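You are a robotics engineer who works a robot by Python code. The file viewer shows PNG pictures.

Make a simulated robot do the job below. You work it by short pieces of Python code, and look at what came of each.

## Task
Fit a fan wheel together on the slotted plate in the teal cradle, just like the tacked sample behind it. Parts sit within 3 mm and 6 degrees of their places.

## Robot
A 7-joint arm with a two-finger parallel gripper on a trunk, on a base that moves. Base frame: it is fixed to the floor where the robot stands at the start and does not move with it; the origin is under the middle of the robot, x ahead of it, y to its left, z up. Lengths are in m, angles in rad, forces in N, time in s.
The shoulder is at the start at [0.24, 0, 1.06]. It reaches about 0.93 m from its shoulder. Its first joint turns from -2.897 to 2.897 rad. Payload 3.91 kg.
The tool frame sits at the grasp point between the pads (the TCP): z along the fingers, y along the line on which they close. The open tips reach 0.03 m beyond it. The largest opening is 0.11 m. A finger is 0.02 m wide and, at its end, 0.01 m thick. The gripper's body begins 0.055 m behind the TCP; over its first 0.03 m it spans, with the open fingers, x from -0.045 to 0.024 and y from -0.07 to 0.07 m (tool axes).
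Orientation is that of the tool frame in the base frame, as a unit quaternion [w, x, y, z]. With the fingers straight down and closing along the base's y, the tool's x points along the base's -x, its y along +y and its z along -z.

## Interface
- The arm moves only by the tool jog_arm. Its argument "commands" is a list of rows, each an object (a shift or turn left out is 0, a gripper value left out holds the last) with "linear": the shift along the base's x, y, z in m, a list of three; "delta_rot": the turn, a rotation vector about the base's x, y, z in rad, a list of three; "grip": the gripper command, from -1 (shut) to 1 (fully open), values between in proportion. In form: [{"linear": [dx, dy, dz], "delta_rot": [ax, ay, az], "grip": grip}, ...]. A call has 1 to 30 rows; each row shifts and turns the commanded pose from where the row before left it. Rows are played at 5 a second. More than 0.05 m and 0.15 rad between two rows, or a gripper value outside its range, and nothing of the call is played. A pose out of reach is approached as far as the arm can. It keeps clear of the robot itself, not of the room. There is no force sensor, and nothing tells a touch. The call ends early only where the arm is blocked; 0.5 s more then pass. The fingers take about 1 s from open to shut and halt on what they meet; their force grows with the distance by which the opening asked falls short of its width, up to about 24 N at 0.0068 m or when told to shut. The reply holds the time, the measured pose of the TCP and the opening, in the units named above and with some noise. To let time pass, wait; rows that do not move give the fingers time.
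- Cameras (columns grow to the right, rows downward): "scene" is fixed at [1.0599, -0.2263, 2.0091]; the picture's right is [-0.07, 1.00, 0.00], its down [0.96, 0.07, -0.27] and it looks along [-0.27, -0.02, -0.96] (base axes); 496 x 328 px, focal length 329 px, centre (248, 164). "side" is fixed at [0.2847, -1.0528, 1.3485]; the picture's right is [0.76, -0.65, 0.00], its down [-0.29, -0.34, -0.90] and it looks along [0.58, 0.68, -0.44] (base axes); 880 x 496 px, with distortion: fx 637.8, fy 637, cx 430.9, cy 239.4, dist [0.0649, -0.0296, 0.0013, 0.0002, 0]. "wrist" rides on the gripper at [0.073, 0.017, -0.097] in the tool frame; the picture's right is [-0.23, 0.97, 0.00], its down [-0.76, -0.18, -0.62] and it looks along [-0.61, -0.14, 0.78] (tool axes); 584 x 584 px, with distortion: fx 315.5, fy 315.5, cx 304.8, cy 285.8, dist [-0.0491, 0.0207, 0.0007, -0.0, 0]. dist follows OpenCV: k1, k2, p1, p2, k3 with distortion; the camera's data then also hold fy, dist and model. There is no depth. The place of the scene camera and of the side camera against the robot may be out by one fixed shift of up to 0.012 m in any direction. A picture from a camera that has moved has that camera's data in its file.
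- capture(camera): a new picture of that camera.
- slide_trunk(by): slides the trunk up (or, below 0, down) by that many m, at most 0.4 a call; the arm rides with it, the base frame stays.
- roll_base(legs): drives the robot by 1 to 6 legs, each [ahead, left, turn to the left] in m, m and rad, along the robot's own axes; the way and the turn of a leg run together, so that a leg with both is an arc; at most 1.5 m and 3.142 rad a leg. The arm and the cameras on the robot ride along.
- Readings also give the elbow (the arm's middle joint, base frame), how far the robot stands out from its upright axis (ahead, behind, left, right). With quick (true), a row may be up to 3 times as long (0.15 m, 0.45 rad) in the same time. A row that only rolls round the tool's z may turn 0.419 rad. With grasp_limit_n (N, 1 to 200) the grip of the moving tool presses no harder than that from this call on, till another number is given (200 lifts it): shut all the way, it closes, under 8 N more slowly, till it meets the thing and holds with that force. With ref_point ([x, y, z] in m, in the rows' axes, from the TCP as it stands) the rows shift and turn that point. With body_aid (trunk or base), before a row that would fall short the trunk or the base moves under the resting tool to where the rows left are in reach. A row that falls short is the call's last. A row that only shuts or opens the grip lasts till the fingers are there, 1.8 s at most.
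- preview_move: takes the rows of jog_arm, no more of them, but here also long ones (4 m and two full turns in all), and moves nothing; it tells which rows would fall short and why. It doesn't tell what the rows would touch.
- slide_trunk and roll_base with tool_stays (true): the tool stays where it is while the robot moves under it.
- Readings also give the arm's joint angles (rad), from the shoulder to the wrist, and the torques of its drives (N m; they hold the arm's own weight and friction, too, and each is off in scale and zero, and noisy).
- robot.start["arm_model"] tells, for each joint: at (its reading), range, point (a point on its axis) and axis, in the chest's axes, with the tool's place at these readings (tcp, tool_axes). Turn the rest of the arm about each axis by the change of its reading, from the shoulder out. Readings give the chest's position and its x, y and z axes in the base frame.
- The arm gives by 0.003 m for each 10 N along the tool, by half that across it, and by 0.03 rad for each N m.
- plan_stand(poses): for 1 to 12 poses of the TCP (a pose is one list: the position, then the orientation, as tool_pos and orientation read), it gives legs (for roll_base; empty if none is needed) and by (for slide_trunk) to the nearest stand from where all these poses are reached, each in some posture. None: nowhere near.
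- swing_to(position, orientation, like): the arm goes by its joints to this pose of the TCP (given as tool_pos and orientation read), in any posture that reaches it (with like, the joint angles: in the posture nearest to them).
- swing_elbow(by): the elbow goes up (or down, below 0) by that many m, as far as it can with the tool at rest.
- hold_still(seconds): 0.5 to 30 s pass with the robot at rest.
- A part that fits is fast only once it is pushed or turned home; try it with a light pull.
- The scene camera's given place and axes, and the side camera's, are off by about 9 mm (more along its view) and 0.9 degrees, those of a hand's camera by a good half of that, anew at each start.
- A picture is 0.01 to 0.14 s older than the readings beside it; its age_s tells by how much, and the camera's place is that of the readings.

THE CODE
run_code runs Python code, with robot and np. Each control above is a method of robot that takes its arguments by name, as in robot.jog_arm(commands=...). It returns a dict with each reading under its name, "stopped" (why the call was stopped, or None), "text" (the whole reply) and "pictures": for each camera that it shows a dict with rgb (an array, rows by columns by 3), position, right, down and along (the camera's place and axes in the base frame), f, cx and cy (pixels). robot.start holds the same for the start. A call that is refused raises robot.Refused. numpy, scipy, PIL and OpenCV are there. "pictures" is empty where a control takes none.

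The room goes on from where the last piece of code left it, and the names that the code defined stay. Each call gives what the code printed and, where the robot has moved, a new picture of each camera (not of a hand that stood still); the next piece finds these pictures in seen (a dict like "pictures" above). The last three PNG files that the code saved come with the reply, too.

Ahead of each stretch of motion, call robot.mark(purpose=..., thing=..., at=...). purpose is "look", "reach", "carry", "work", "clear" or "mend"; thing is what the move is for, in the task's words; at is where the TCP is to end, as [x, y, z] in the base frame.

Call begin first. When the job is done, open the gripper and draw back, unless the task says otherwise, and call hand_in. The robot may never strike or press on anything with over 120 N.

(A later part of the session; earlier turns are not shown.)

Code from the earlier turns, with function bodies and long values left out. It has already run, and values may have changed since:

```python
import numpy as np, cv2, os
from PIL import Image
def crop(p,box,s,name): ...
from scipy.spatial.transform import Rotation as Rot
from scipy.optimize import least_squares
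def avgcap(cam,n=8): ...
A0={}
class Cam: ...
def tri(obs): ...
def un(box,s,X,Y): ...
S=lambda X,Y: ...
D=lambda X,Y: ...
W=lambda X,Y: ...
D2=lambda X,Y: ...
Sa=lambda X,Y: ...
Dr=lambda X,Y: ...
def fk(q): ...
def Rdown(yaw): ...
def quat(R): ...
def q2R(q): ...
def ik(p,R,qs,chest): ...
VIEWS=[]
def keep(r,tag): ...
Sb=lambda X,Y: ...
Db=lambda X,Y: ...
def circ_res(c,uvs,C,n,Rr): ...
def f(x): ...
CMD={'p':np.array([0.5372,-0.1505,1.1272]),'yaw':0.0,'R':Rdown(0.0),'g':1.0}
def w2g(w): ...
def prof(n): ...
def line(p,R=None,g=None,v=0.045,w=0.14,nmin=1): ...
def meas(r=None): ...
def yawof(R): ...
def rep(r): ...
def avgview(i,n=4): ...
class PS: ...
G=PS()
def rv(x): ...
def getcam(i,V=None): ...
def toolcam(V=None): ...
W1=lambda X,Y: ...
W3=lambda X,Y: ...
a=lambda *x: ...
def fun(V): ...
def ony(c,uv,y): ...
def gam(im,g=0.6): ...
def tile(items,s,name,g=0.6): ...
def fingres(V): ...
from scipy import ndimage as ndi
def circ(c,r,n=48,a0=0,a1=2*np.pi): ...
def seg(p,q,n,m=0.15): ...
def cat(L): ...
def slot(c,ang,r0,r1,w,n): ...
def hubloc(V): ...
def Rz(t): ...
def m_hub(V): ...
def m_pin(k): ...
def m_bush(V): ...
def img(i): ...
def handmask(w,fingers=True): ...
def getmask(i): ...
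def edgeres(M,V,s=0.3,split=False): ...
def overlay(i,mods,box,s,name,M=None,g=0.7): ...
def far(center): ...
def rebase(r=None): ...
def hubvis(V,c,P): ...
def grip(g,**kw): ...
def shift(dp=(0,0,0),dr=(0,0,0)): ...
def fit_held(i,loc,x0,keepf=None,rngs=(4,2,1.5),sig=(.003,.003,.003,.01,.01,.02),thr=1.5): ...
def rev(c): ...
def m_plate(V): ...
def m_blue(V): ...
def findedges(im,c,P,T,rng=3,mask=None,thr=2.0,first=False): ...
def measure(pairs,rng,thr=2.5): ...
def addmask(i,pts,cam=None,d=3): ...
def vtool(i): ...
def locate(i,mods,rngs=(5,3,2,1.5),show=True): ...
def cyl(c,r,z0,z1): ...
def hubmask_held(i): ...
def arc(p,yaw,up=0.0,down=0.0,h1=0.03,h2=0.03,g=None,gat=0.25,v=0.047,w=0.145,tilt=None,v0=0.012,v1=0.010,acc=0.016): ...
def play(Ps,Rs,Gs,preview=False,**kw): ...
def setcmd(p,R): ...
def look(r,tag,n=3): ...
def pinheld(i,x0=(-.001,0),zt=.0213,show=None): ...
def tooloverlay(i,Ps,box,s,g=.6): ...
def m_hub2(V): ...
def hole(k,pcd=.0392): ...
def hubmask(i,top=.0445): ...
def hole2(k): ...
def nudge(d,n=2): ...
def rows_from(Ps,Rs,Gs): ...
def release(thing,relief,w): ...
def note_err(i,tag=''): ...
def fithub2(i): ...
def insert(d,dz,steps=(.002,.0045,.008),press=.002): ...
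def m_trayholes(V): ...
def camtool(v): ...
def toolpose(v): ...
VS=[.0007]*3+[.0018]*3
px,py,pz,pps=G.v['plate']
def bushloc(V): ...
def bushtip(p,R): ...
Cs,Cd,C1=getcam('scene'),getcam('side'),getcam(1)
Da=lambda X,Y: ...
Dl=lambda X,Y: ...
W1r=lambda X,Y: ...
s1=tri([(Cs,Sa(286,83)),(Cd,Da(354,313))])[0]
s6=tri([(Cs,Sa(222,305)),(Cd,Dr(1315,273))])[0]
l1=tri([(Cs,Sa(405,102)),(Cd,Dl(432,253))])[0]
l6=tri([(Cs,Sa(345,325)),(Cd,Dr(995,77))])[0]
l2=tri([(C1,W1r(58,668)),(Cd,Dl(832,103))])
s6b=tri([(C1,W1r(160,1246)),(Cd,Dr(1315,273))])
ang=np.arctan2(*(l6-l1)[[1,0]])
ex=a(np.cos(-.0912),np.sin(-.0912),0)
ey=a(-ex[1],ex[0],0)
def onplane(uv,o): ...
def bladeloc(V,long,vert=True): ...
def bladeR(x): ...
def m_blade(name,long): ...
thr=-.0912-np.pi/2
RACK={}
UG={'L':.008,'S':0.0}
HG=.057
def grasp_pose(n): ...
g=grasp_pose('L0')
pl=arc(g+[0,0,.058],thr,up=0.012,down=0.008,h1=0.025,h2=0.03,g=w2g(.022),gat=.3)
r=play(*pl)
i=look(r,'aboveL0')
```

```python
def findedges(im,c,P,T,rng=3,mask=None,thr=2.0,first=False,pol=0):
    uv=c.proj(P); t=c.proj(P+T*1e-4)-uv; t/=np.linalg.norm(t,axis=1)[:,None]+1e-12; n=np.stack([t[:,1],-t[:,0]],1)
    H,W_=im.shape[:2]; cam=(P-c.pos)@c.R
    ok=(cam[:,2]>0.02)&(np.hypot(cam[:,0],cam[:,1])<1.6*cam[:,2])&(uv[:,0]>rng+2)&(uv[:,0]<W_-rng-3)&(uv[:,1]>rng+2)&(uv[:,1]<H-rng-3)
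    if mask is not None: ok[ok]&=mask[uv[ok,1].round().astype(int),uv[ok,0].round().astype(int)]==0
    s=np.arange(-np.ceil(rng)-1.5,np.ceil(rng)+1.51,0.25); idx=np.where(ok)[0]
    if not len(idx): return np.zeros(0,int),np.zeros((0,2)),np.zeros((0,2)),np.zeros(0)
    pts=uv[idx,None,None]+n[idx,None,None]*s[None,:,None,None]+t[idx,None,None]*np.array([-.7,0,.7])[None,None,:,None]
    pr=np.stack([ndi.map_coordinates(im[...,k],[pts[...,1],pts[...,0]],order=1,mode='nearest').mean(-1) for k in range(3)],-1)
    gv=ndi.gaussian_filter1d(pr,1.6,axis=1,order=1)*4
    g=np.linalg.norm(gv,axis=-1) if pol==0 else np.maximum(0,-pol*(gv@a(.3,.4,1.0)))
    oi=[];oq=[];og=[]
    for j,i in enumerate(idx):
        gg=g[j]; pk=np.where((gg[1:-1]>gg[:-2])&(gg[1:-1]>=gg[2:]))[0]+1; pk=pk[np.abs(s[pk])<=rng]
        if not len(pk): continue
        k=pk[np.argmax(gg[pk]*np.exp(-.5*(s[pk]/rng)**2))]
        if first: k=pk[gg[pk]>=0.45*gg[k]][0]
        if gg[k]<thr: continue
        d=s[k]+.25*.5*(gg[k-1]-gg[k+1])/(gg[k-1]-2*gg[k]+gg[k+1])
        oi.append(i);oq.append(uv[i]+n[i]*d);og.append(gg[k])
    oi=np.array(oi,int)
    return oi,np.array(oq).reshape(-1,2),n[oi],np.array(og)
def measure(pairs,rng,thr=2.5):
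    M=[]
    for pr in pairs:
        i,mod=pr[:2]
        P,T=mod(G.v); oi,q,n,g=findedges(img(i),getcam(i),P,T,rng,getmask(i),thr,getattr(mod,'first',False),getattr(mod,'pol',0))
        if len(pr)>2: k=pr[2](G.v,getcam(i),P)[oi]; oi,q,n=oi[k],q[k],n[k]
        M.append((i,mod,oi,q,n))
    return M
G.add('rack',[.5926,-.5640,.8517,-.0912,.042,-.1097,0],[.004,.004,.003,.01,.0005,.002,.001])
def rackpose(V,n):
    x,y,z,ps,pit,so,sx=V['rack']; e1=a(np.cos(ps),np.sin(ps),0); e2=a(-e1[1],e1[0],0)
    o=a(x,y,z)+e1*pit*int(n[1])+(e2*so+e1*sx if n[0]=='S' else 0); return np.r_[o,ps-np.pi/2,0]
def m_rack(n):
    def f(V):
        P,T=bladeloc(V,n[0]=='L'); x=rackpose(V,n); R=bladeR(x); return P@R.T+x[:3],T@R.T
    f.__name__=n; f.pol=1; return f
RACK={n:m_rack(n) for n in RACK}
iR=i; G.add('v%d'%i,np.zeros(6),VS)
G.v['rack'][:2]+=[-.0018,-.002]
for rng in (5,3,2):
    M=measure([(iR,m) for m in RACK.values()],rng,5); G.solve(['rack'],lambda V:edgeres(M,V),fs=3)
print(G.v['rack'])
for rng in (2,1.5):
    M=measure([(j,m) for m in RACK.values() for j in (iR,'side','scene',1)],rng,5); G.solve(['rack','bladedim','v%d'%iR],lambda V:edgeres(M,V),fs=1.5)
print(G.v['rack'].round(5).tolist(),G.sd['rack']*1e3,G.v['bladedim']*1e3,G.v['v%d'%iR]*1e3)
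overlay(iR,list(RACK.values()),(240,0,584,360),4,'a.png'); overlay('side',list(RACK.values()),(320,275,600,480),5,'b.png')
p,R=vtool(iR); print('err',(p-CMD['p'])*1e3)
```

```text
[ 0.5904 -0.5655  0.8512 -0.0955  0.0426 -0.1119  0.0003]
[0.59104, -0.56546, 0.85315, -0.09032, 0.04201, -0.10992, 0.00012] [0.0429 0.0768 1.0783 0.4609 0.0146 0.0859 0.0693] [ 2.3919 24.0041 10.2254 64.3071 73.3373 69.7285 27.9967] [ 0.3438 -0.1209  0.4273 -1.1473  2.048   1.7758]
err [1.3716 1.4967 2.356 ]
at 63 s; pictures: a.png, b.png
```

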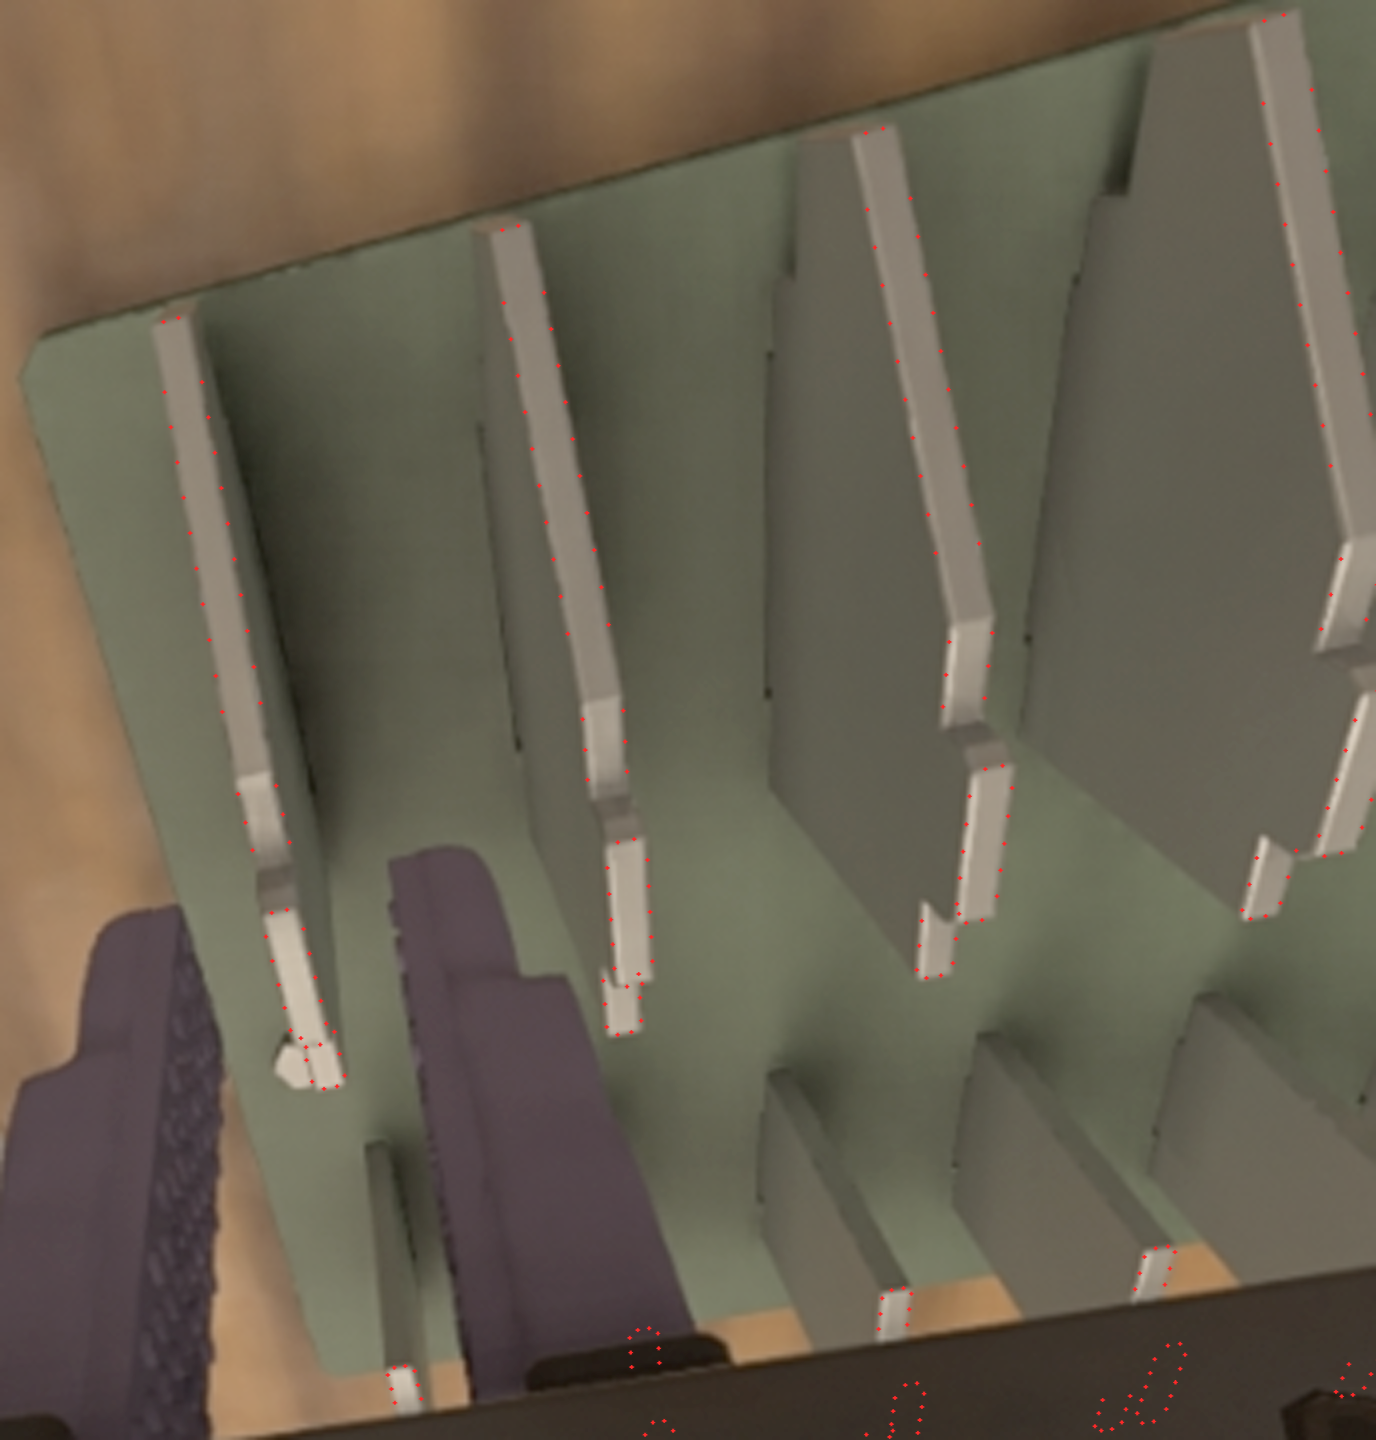

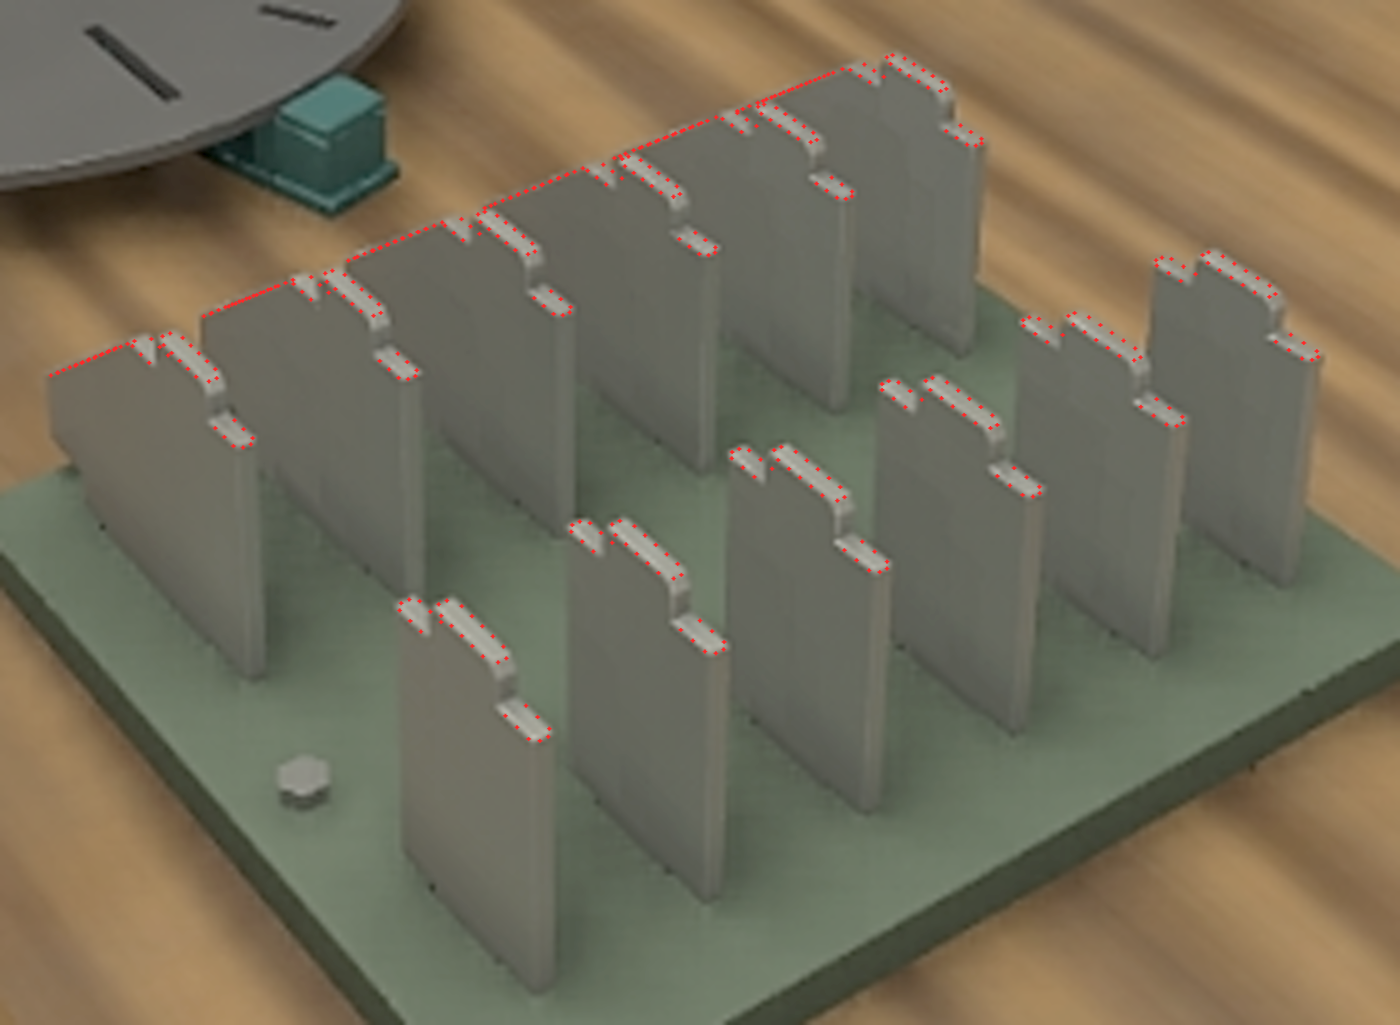

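```python
def inblade(c,uv,n,side):
    x=rackpose(G.v,n); R=bladeR(x); o=x[:3]+R[:,1]*side; d=c.ray(uv); X=c.pos+d*((o-c.pos)@R[:,1])/(d@R[:,1]); return np.round(R.T@(X-x[:3])*1e3,1)
c=getcam(iR); print(bladeR(rackpose(G.v,'L2'))[:,1])
for n,pts in (('L2',[(770,355),(768,693),(770,788),(772,280)]),('L3',[(1077,279),(1028,638),(1022,728),(1098,197),(1128,192),(1157,35)]),('S3',[(958,1110),(955,1165)])):
    print(n,[inblade(c,un((240,0),4,*p),n,.0027).tolist() for p in pts])
Cd=getcam('side')
print([inblade(Cd,Da(*p),'S0',.0026).tolist() for p in [(170,255),(500,582),(505,1192),(188,845),(258,930),(415,1105)]])
print([inblade(Cd,Dl(*p),'L0',.0026).tolist() for p in [(548,477),(572,1038),(86,305),(98,455),(165,530),(180,600),(222,663)]])
def grasp_pose(n):
    x=rackpose(G.v,n); return x[:3]+bladeR(x)@a(UG[n[0]],0,HG)
thr=G.v['rack'][3]-np.pi/2
e=note_err(iR,'long')
r=play(*line(grasp_pose('L0')-.5*e,Rdown(thr),v=0.018)); i=look(r,'atL0')
p,R=locate(i,list(RACK.values()),(4,2.5,1.5)); note_err(i,'down')
x=rackpose(G.v,'L0'); print('blade in tool',(R.T@(x[:3]-p)*1e3).round(2),Rot.from_matrix(R.T@bladeR(x)@np.diag([1,-1,-1.])).as_rotvec()*1e3)
overlay(i,list(RACK.values()),(200,0,584,380),3.5,'a.png')
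```

```text
[-0.9959  0.0902  0.    ]
L2 [[44.2, 2.7, -0.1], [-6.4, 2.7, 0.3], [-22.9, 2.7, 1.9], [53.6, 2.7, 0.6]]
L3 [[44.4, 2.7, 0.6], [-6.2, 2.7, 0.5], [-20.9, 2.7, 2.5], [54.0, 2.7, 3.0], [54.6, 2.7, 10.1], [70.1, 2.7, 10.7]]
S3 [[2.0, 2.7, -1.6], [-12.0, 2.7, 0.5]]
[[23.3, 2.6, 64.7], [-24.3, 2.6, 64.9], [-24.7, 2.6, 1.5], [22.9, 2.6, 1.3], [11.9, 2.6, 0.4], [-11.7, 2.6, 0.2]]
[[-25.0, 2.6, 65.3], [-24.2, 2.6, 1.4], [69.0, 2.6, 28.6], [69.0, 2.6, 10.3], [54.7, 2.6, 9.9], [52.5, 2.6, 2.7], [44.0, 2.6, 0.4]]
t 65.0 n 6 pos [0.5912, -0.5567, 0.9085] err mm [ 0.1  1.5 -0.5] rot mrad [ 0.  0. -2.] w 0.0216 stopped None q [ 1.88  1.63 -1.45  2.22 -1.45  1.63 -1.13] elb [0.2399, -0.6471, 1.0866]
view 38 n 117 med px 0.36 d [ 0.  -1.1  0.1 -1.1  1.5  1. ] tool [ 0.5913 -0.5577  0.9092] err mm [0.22 0.52 0.22] rot [-0.2  2.2 -0.6]
blade in tool [-7.71  0.58 56.05] [-2.1974  0.4234 -0.5881]
at 65 s; pictures: scene, wrist, side, a.png
```

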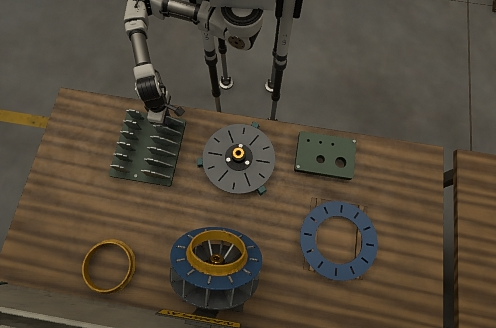

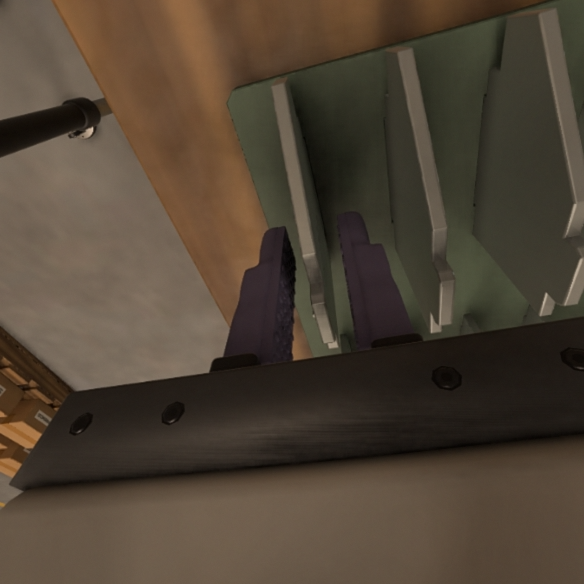

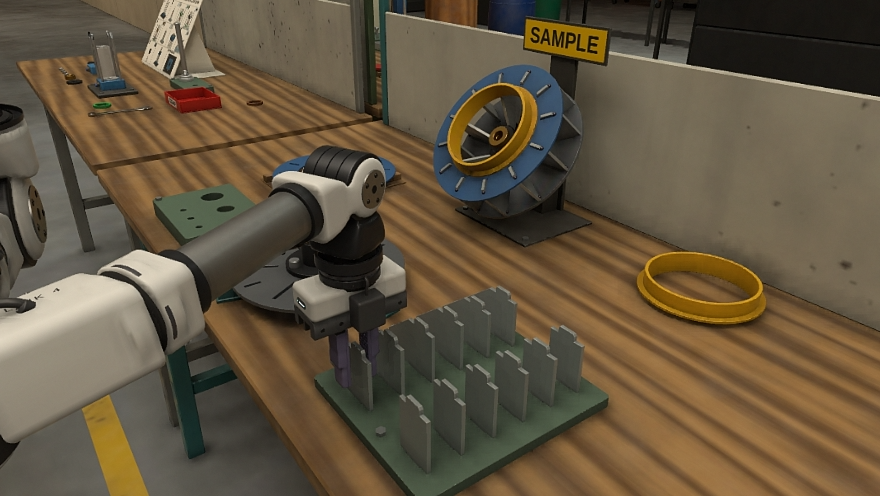

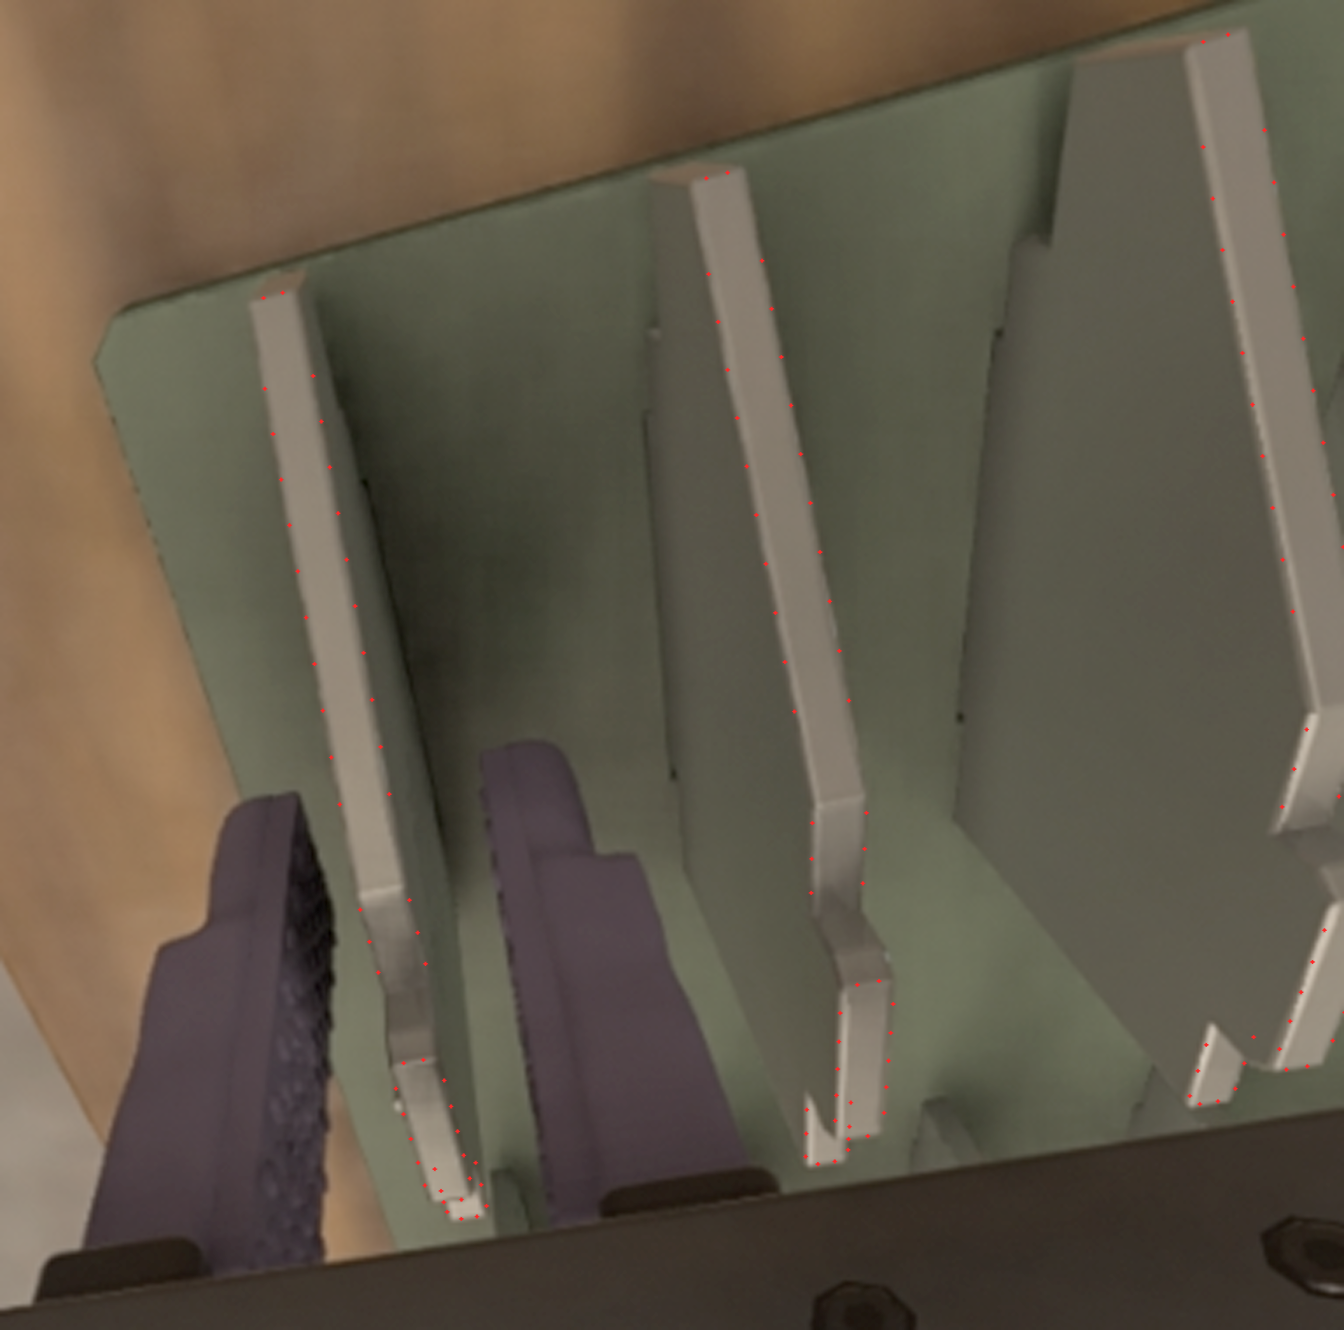

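```python
b0=R.T@(x[:3]-p)
r=grip(-1); i=look(r,'L0grip',2)
robot.mark(purpose='carry',thing='first long blade',at=[0.704,-0.378,0.926])
r=play(*line(CMD['p']+[0,0,0.035],v=0.018)); i=look(r,'L0lift')
sp,_=avgcap('side',3); crop(sp,(318,300,398,420),10,'a.png')
tile([(VIEWS[i-1],(260,60,380,370)),(VIEWS[i],(260,60,380,370))],4,'b.png')
```

```text
grip t 65.8 w 0.0049 pos [0.5911, -0.5567, 0.9084] None
t 66.6 n 2 pos [0.5912, -0.557, 0.9435] err mm [ 0.1  1.2 -0.5] rot mrad [ 0.  0. -2.] w 0.0048 stopped None q [ 1.88  1.67 -1.37  2.2  -1.37  1.67 -1.14] elb [0.2427, -0.6442, 1.102]
at 67 s; pictures: scene, wrist, side, a.png, b.png
```

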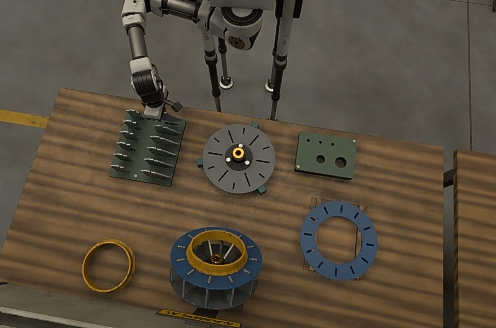

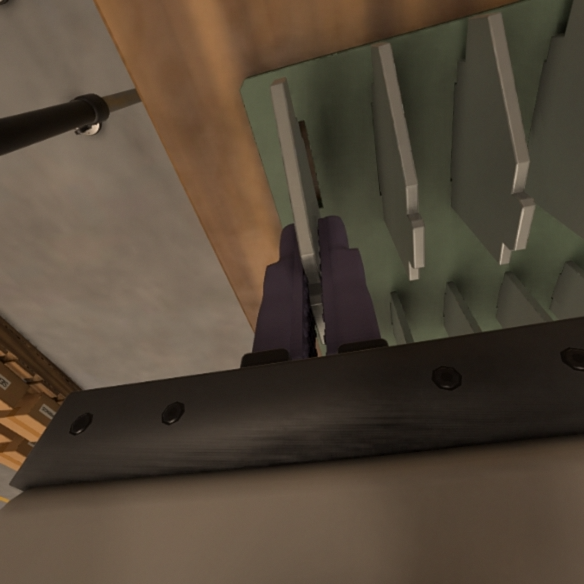

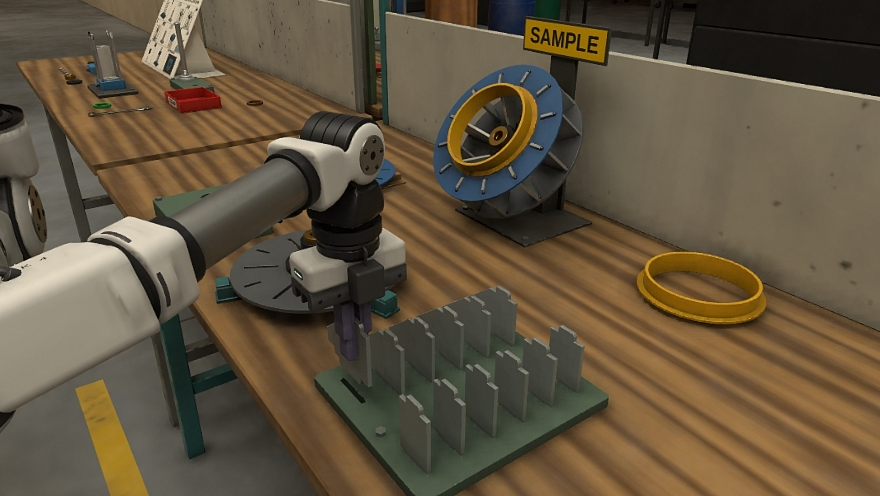

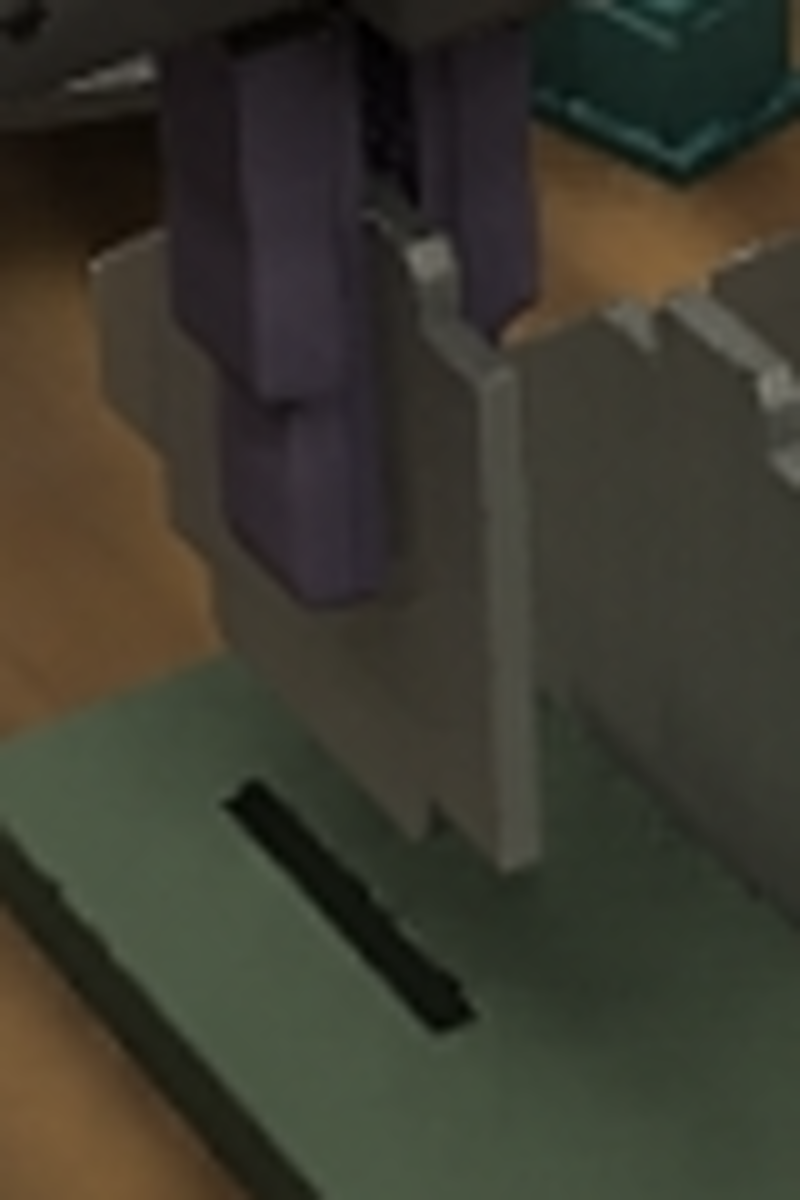

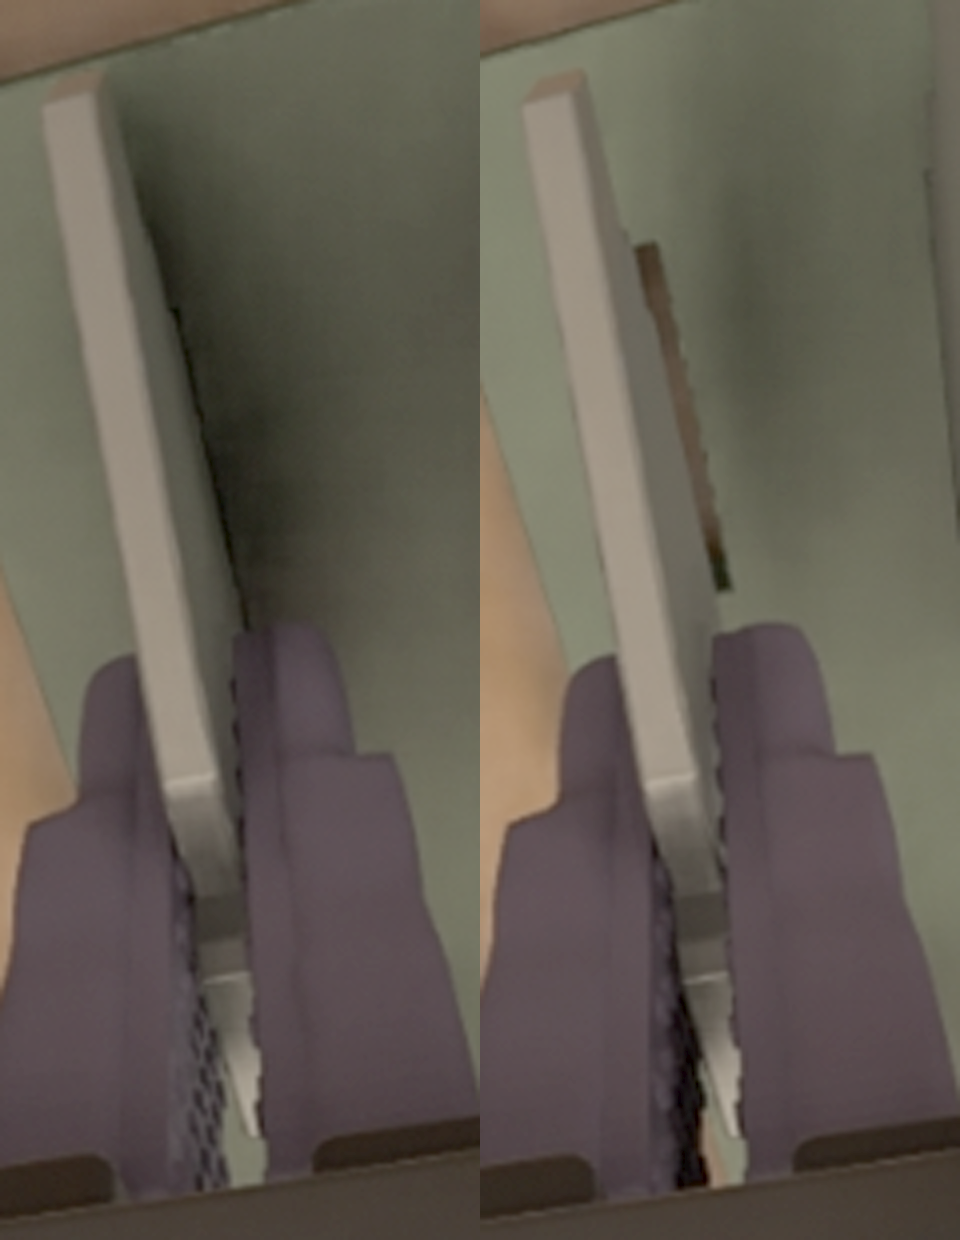

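```python
def heldtf(h,flip=False):
    R=rv(h[3:6])@(np.diag([-1.,1,-1]) if flip else np.diag([1.,-1,-1])); return h[:3],R
def fit_blade_held(i,long,h0,flip=False,sig=(.0006,.0005,.0003,.004,.004,.004),rngs=(3,2,1.5)):
    c=toolcam(); P,T=bladeloc(G.v,long); h=np.array(h0,float); h0=h.copy()
    def tf(h): t,R=heldtf(h,flip); return P@R.T+t,T@R.T
    Pw,_=tf(h); vis=(Pw[:,0]>.0045)
    mk=handmask(0,False)
    for rng in rngs:
        Pw,Tw=tf(h); oi,q,n,g=findedges(img(i),c,Pw,Tw,rng,mk,4,False,1); k=vis[oi]; oi,q,n=oi[k],q[k],n[k]
        def f(h):
            r=((c.proj(tf(h)[0][oi])-q)*n).sum(1)/.4; return np.r_[np.sign(r)*1.5*np.sqrt(np.log1p((r/1.5)**2)),(h-h0)/np.array(sig)]
        h=least_squares(f,h,x_scale=1e-3).x
    return h,tf(h)[0],np.median(np.abs(((c.proj(tf(h)[0][oi])-q)*n).sum(1))),len(oi)
h,Pw,e_,n=fit_blade_held(i,True,[b0[0],0,b0[2],0,0,0]); print(h*1e3,e_,n)
Image.fromarray(tooloverlay(i,Pw,(250,60,380,370),4.5)).save('a.png')
def slotpose(k):
    px,py,pz,pps=G.v['plate']; th=pps+k*np.pi/6; return np.r_[px+.1061*np.cos(th),py+.1061*np.sin(th),pz-.0004,th,0]
def tool_for(k,h,flip=False):
    x=slotpose(k); t,Rh=heldtf(h,flip); R=bladeR(x)@Rh.T; return x[:3]-R@t,R
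def bladehull(long): return np.array([[u,t,z] for t in(-.0028,.0028) for u,z in ([(-.024,0),(-.024,.064),(-.012,.074),(.012,.074),(.024,.064)]+([(.07,.028),(.07,.009),(.054,0)] if long else [(.024,0)]))])
def m_center(V):
    x,y,z,ps=V['plate']; b=V['bush2']
    return cat([rev(circ(b,V['bushdim'][0],28)),circ(b,V['bushdim'][1],16)]+[rev(circ(a(*V['q%d'%k],V['qz'][0]),V['pindim'][1],14)) for k in range(3)])
G.add('bush2',[px,py,pz+.0525]); G.add('qz',[pz+.020])
for k in range(3): G.add('q%d'%k,hole(k)[:2])
PLACED={}
def platemask(i,h=None,long=True,flip=False):
    hubmask(i,.053)
    for k in range(3): addmask(i,cyl(G.v['q%d'%k],.0085,pz+.008,pz+.021))
    for k,x in PLACED.items(): addmask(i,bladehull(k%2==1)@bladeR(x).T+x[:3],d=4)
    if h is not None:
        t,R=heldtf(h,flip); hull=bladehull(long); addmask(i,np.r_[hull,hull[hull[:,2]==0]-[0,0,.007]]@R.T+t,toolcam(),d=3)
def taberr(k,p,R,h,flip=False):
    x=slotpose(k); Rs=bladeR(x); t,Rh=heldtf(h,flip); us=(-.006,.044) if k%2 else (-.012,.012)
    E=np.array([Rs.T@(p+R@(t+Rh@a(u,0,0))-x[:3])-a(u,0,0) for u in us]); rot=Rot.from_matrix(Rs.T@R@Rh).as_rotvec()
    print('  slot %d: along %.2f across (outer, inner) %.2f %.2f  height %.2f %.2f  rot'%(k,E[:,0].mean()*1e3,E[0,1]*1e3,E[1,1]*1e3,E[0,2]*1e3,E[1,2]*1e3),(rot*1e3).round(1))
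    return E.mean(0),rot,Rs
k=3; tp,tR=tool_for(k,[h[0],0,h[2],0,0,0]); print(tp,yawof(tR))
pl=arc(tp+[0,0,.013],yawof(tR),up=0.045,down=0.04,h1=0.035,h2=0.03,v1=0.004,acc=0.012); print(np.round(pl[0],3))
```

```text
[-7.7785  0.0011 56.1937 -1.8461 -0.9904  1.778 ] 0.6585857747327891 26
[ 0.7037 -0.3779  0.925 ] -1.6620475047087617
[[ 0.591 -0.558  0.96 ]
 [ 0.591 -0.558  0.988]
 [ 0.607 -0.533  1.006]
 [ 0.63  -0.496  1.009]
 [ 0.653 -0.459  1.007]
 [ 0.676 -0.422  1.001]
 [ 0.697 -0.389  0.99 ]
 [ 0.704 -0.378  0.967]
 [ 0.704 -0.378  0.947]
 [ 0.704 -0.378  0.938]]
at 67 s; pictures: a.png
```

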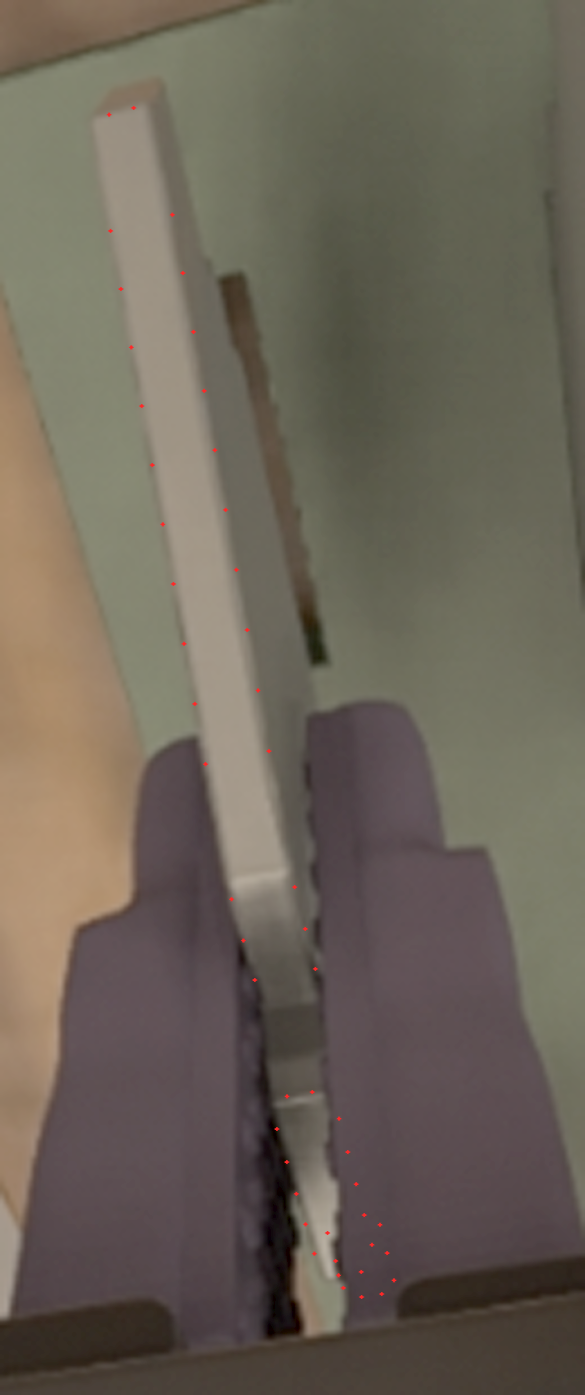

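```python
shift((.0003,.0005,0))
r=play(*arc(tp+[0,0,.013],yawof(tR),up=0.045,down=0.04,h1=0.035,h2=0.03,v1=0.004,acc=0.012)); i=look(r,'L0hover'); platemask(i,h)
p,R=locate(i,[m_plate]); note_err(i,'long')
h,Pw,e_,n=fit_blade_held(i,True,h); print(h*1e3,e_,n)
E,rot,Rs=taberr(k,p,R,h)
overlay(i,[m_plate,m_center],(0,0,584,400),2.6,'a.png')
```

```text
t 69.0 n 10 pos [0.7035, -0.3781, 0.9394] err mm [-0.2 -0.2  1.4] rot mrad [-3.  0. -1.] w 0.0048 stopped None q [ 1.33  1.85 -1.48  2.16 -1.29  1.49 -0.65] elb [0.4342, -0.6222, 1.1641]
view 41 n 93 med px 0.21 d [ 0.2 -0.4 -0.3 -1.5  0.5  1.5] tool [ 0.7042 -0.3783  0.9395] err mm [ 0.54 -0.38  1.45] rot [-3.6  1.2  0.6]
[-7.7734 -0.0329 56.3256 -1.2264 -1.5528 -0.2334] 0.5406639901801 28
  slot 3: along -0.53 across (outer, inner) -0.50 -0.45  height 14.38 14.12  rot [-0.3  5.2  0.9]
at 69 s; pictures: scene, wrist, side, a.png
```

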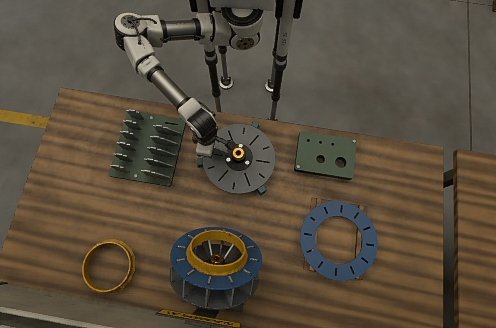

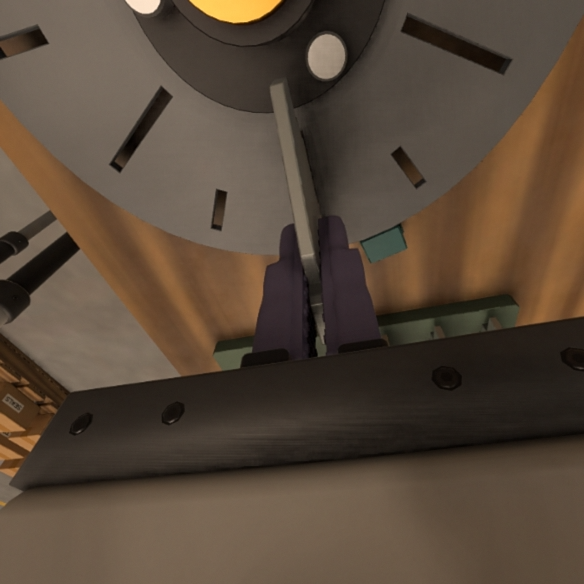

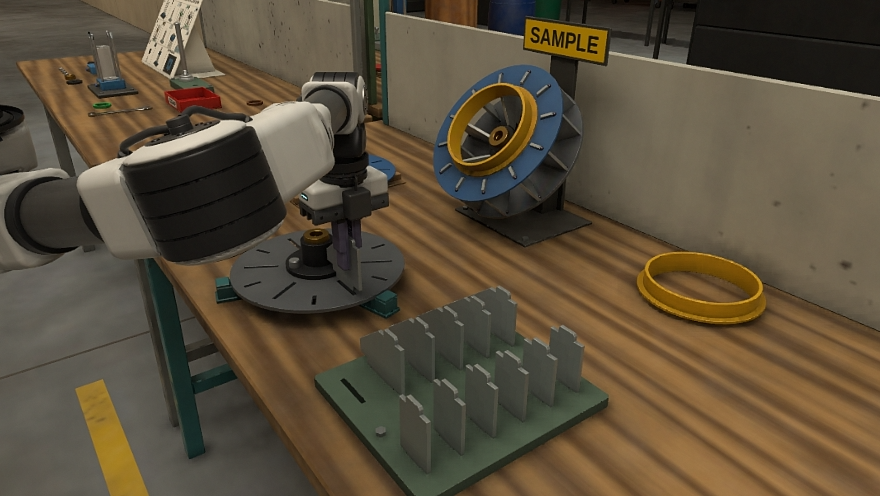

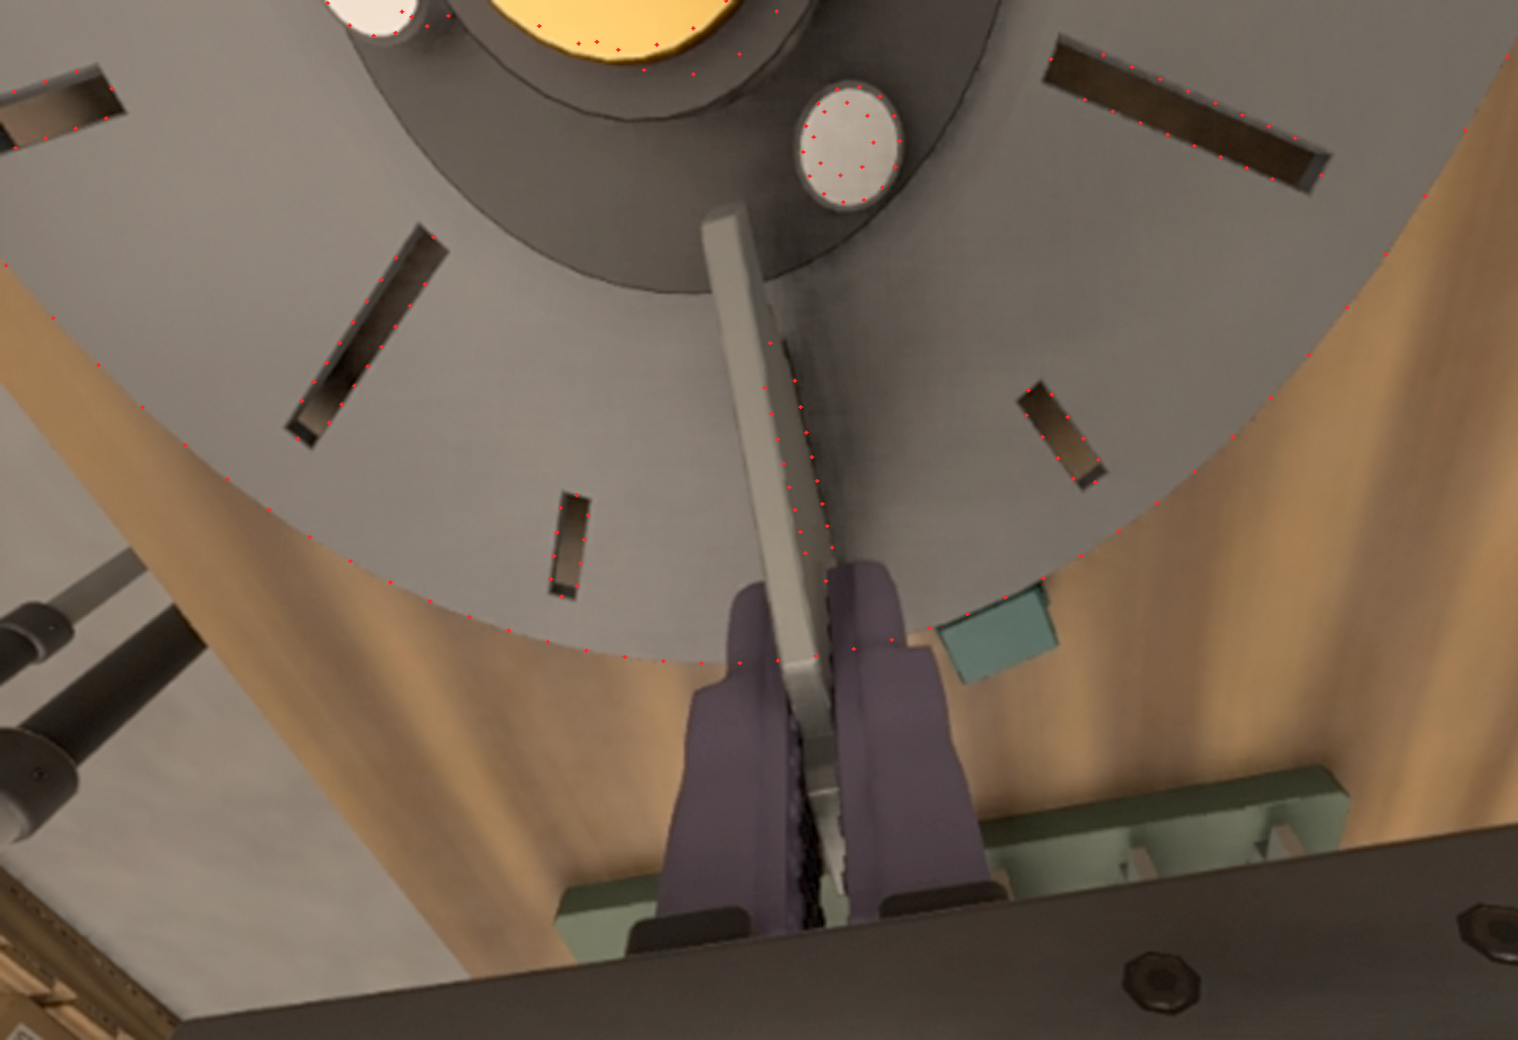

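```python
def descend(E,Rs,to,gain=.8,step=.004,dyaw=0.0):
    A=CMD['p'].copy(); d=-gain*(Rs@a(E[0],E[1],0)); dz=to-E[2]; n=max(2,int(np.ceil(-dz/step)))
    return [A+d+a(0,0,dz*(j+1)/n) for j in range(n)],[Rz(dyaw)@CMD['R']]*n,[CMD['g']]*n
def check(r,tag,k,h,flip=False,n=2):
    i=look(r,tag,n); platemask(i,h,k%2==1,flip); p,R=locate(i,[m_plate])
    h2=fit_blade_held(i,k%2==1,h,flip)[0]; print('  held',(h2*1e3).round(2),'tq',r['joint torques'])
    return (i,p,R)+taberr(k,p,R,h,flip)
r=play(*descend(E,Rs,.0035)); i,p,R,E,rot,Rs=check(r,'L0enter',k,h)
```

```text
t 70.0 n 3 pos [0.7025, -0.3781, 0.9278] err mm [-0.9 -0.6  0.5] rot mrad [ 0.  0. -1.] w 0.0048 stopped None q [ 1.33  1.84 -1.5   2.17 -1.31  1.48 -0.64] elb [0.4355, -0.6237, 1.1589]
view 42 n 85 med px 0.18 d [ 0.3 -0.2  1.  -1.   0.7  0.8] tool [ 0.7036 -0.3783  0.9292] err mm [ 0.25 -0.84  1.95] rot [-0.8  1.3 -0. ]
  held [-7.74  0.   56.49 -0.85 -2.45 -1.37] tq [0.16, 12.42, 13.46, -2.22, -0.11, -0.09, -0.05]
  slot 3: along -0.44 across (outer, inner) 0.16 0.17  height 4.09 3.97  rot [-0.   2.5  0.2]
at 70 s; pictures: scene, wrist, side
```

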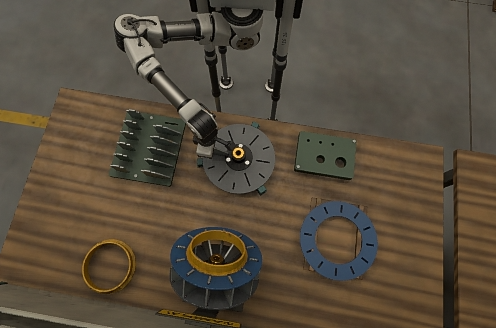

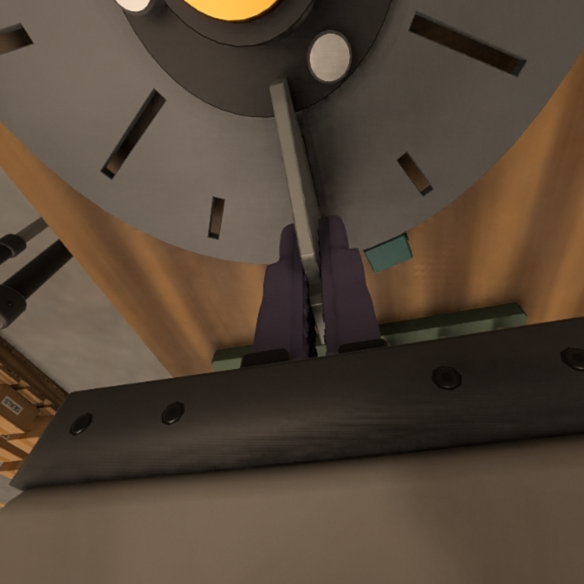

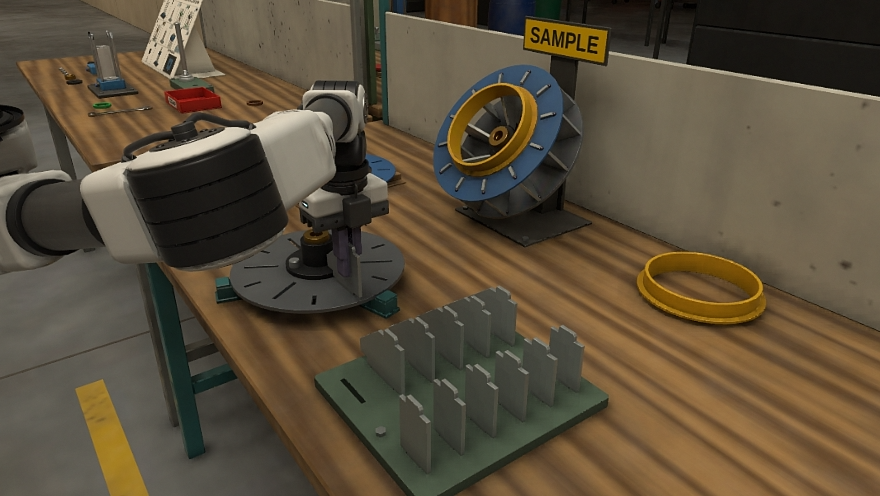

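```python
r=play(*descend(E,Rs,-.0022,gain=.5)); i,p,R,E,rot,Rs=check(r,'L0in',k,h)
sp,_=avgcap('side',2); crop(sp,(300,215,400,315),10,'a.png')
```

```text
t 70.6 n 2 pos [0.7027, -0.378, 0.9256] err mm [-0.8 -0.7  4.5] rot mrad [-1. -1. -1.] w 0.0048 stopped None q [ 1.32  1.84 -1.51  2.17 -1.32  1.47 -0.64] elb [0.4343, -0.622, 1.159]
view 43 n 84 med px 0.26 d [ 0.4 -0.2 -0.6 -0.3  1.6  0.5] tool [ 0.7034 -0.3783  0.9248] err mm [-0.09 -1.06  3.73] rot [-2.  -0.3 -0.2]
  held [-7.7   0.01 56.44 -0.96 -2.21 -0.76] tq [-0.4, 11.15, 8.42, -1.44, -0.21, -0.15, -0.02]
  slot 3: along -0.53 across (outer, inner) 0.30 0.30  height -0.34 -0.52  rot [-1.7  3.5  0.1]
at 71 s; pictures: scene, wrist, side, a.png
```

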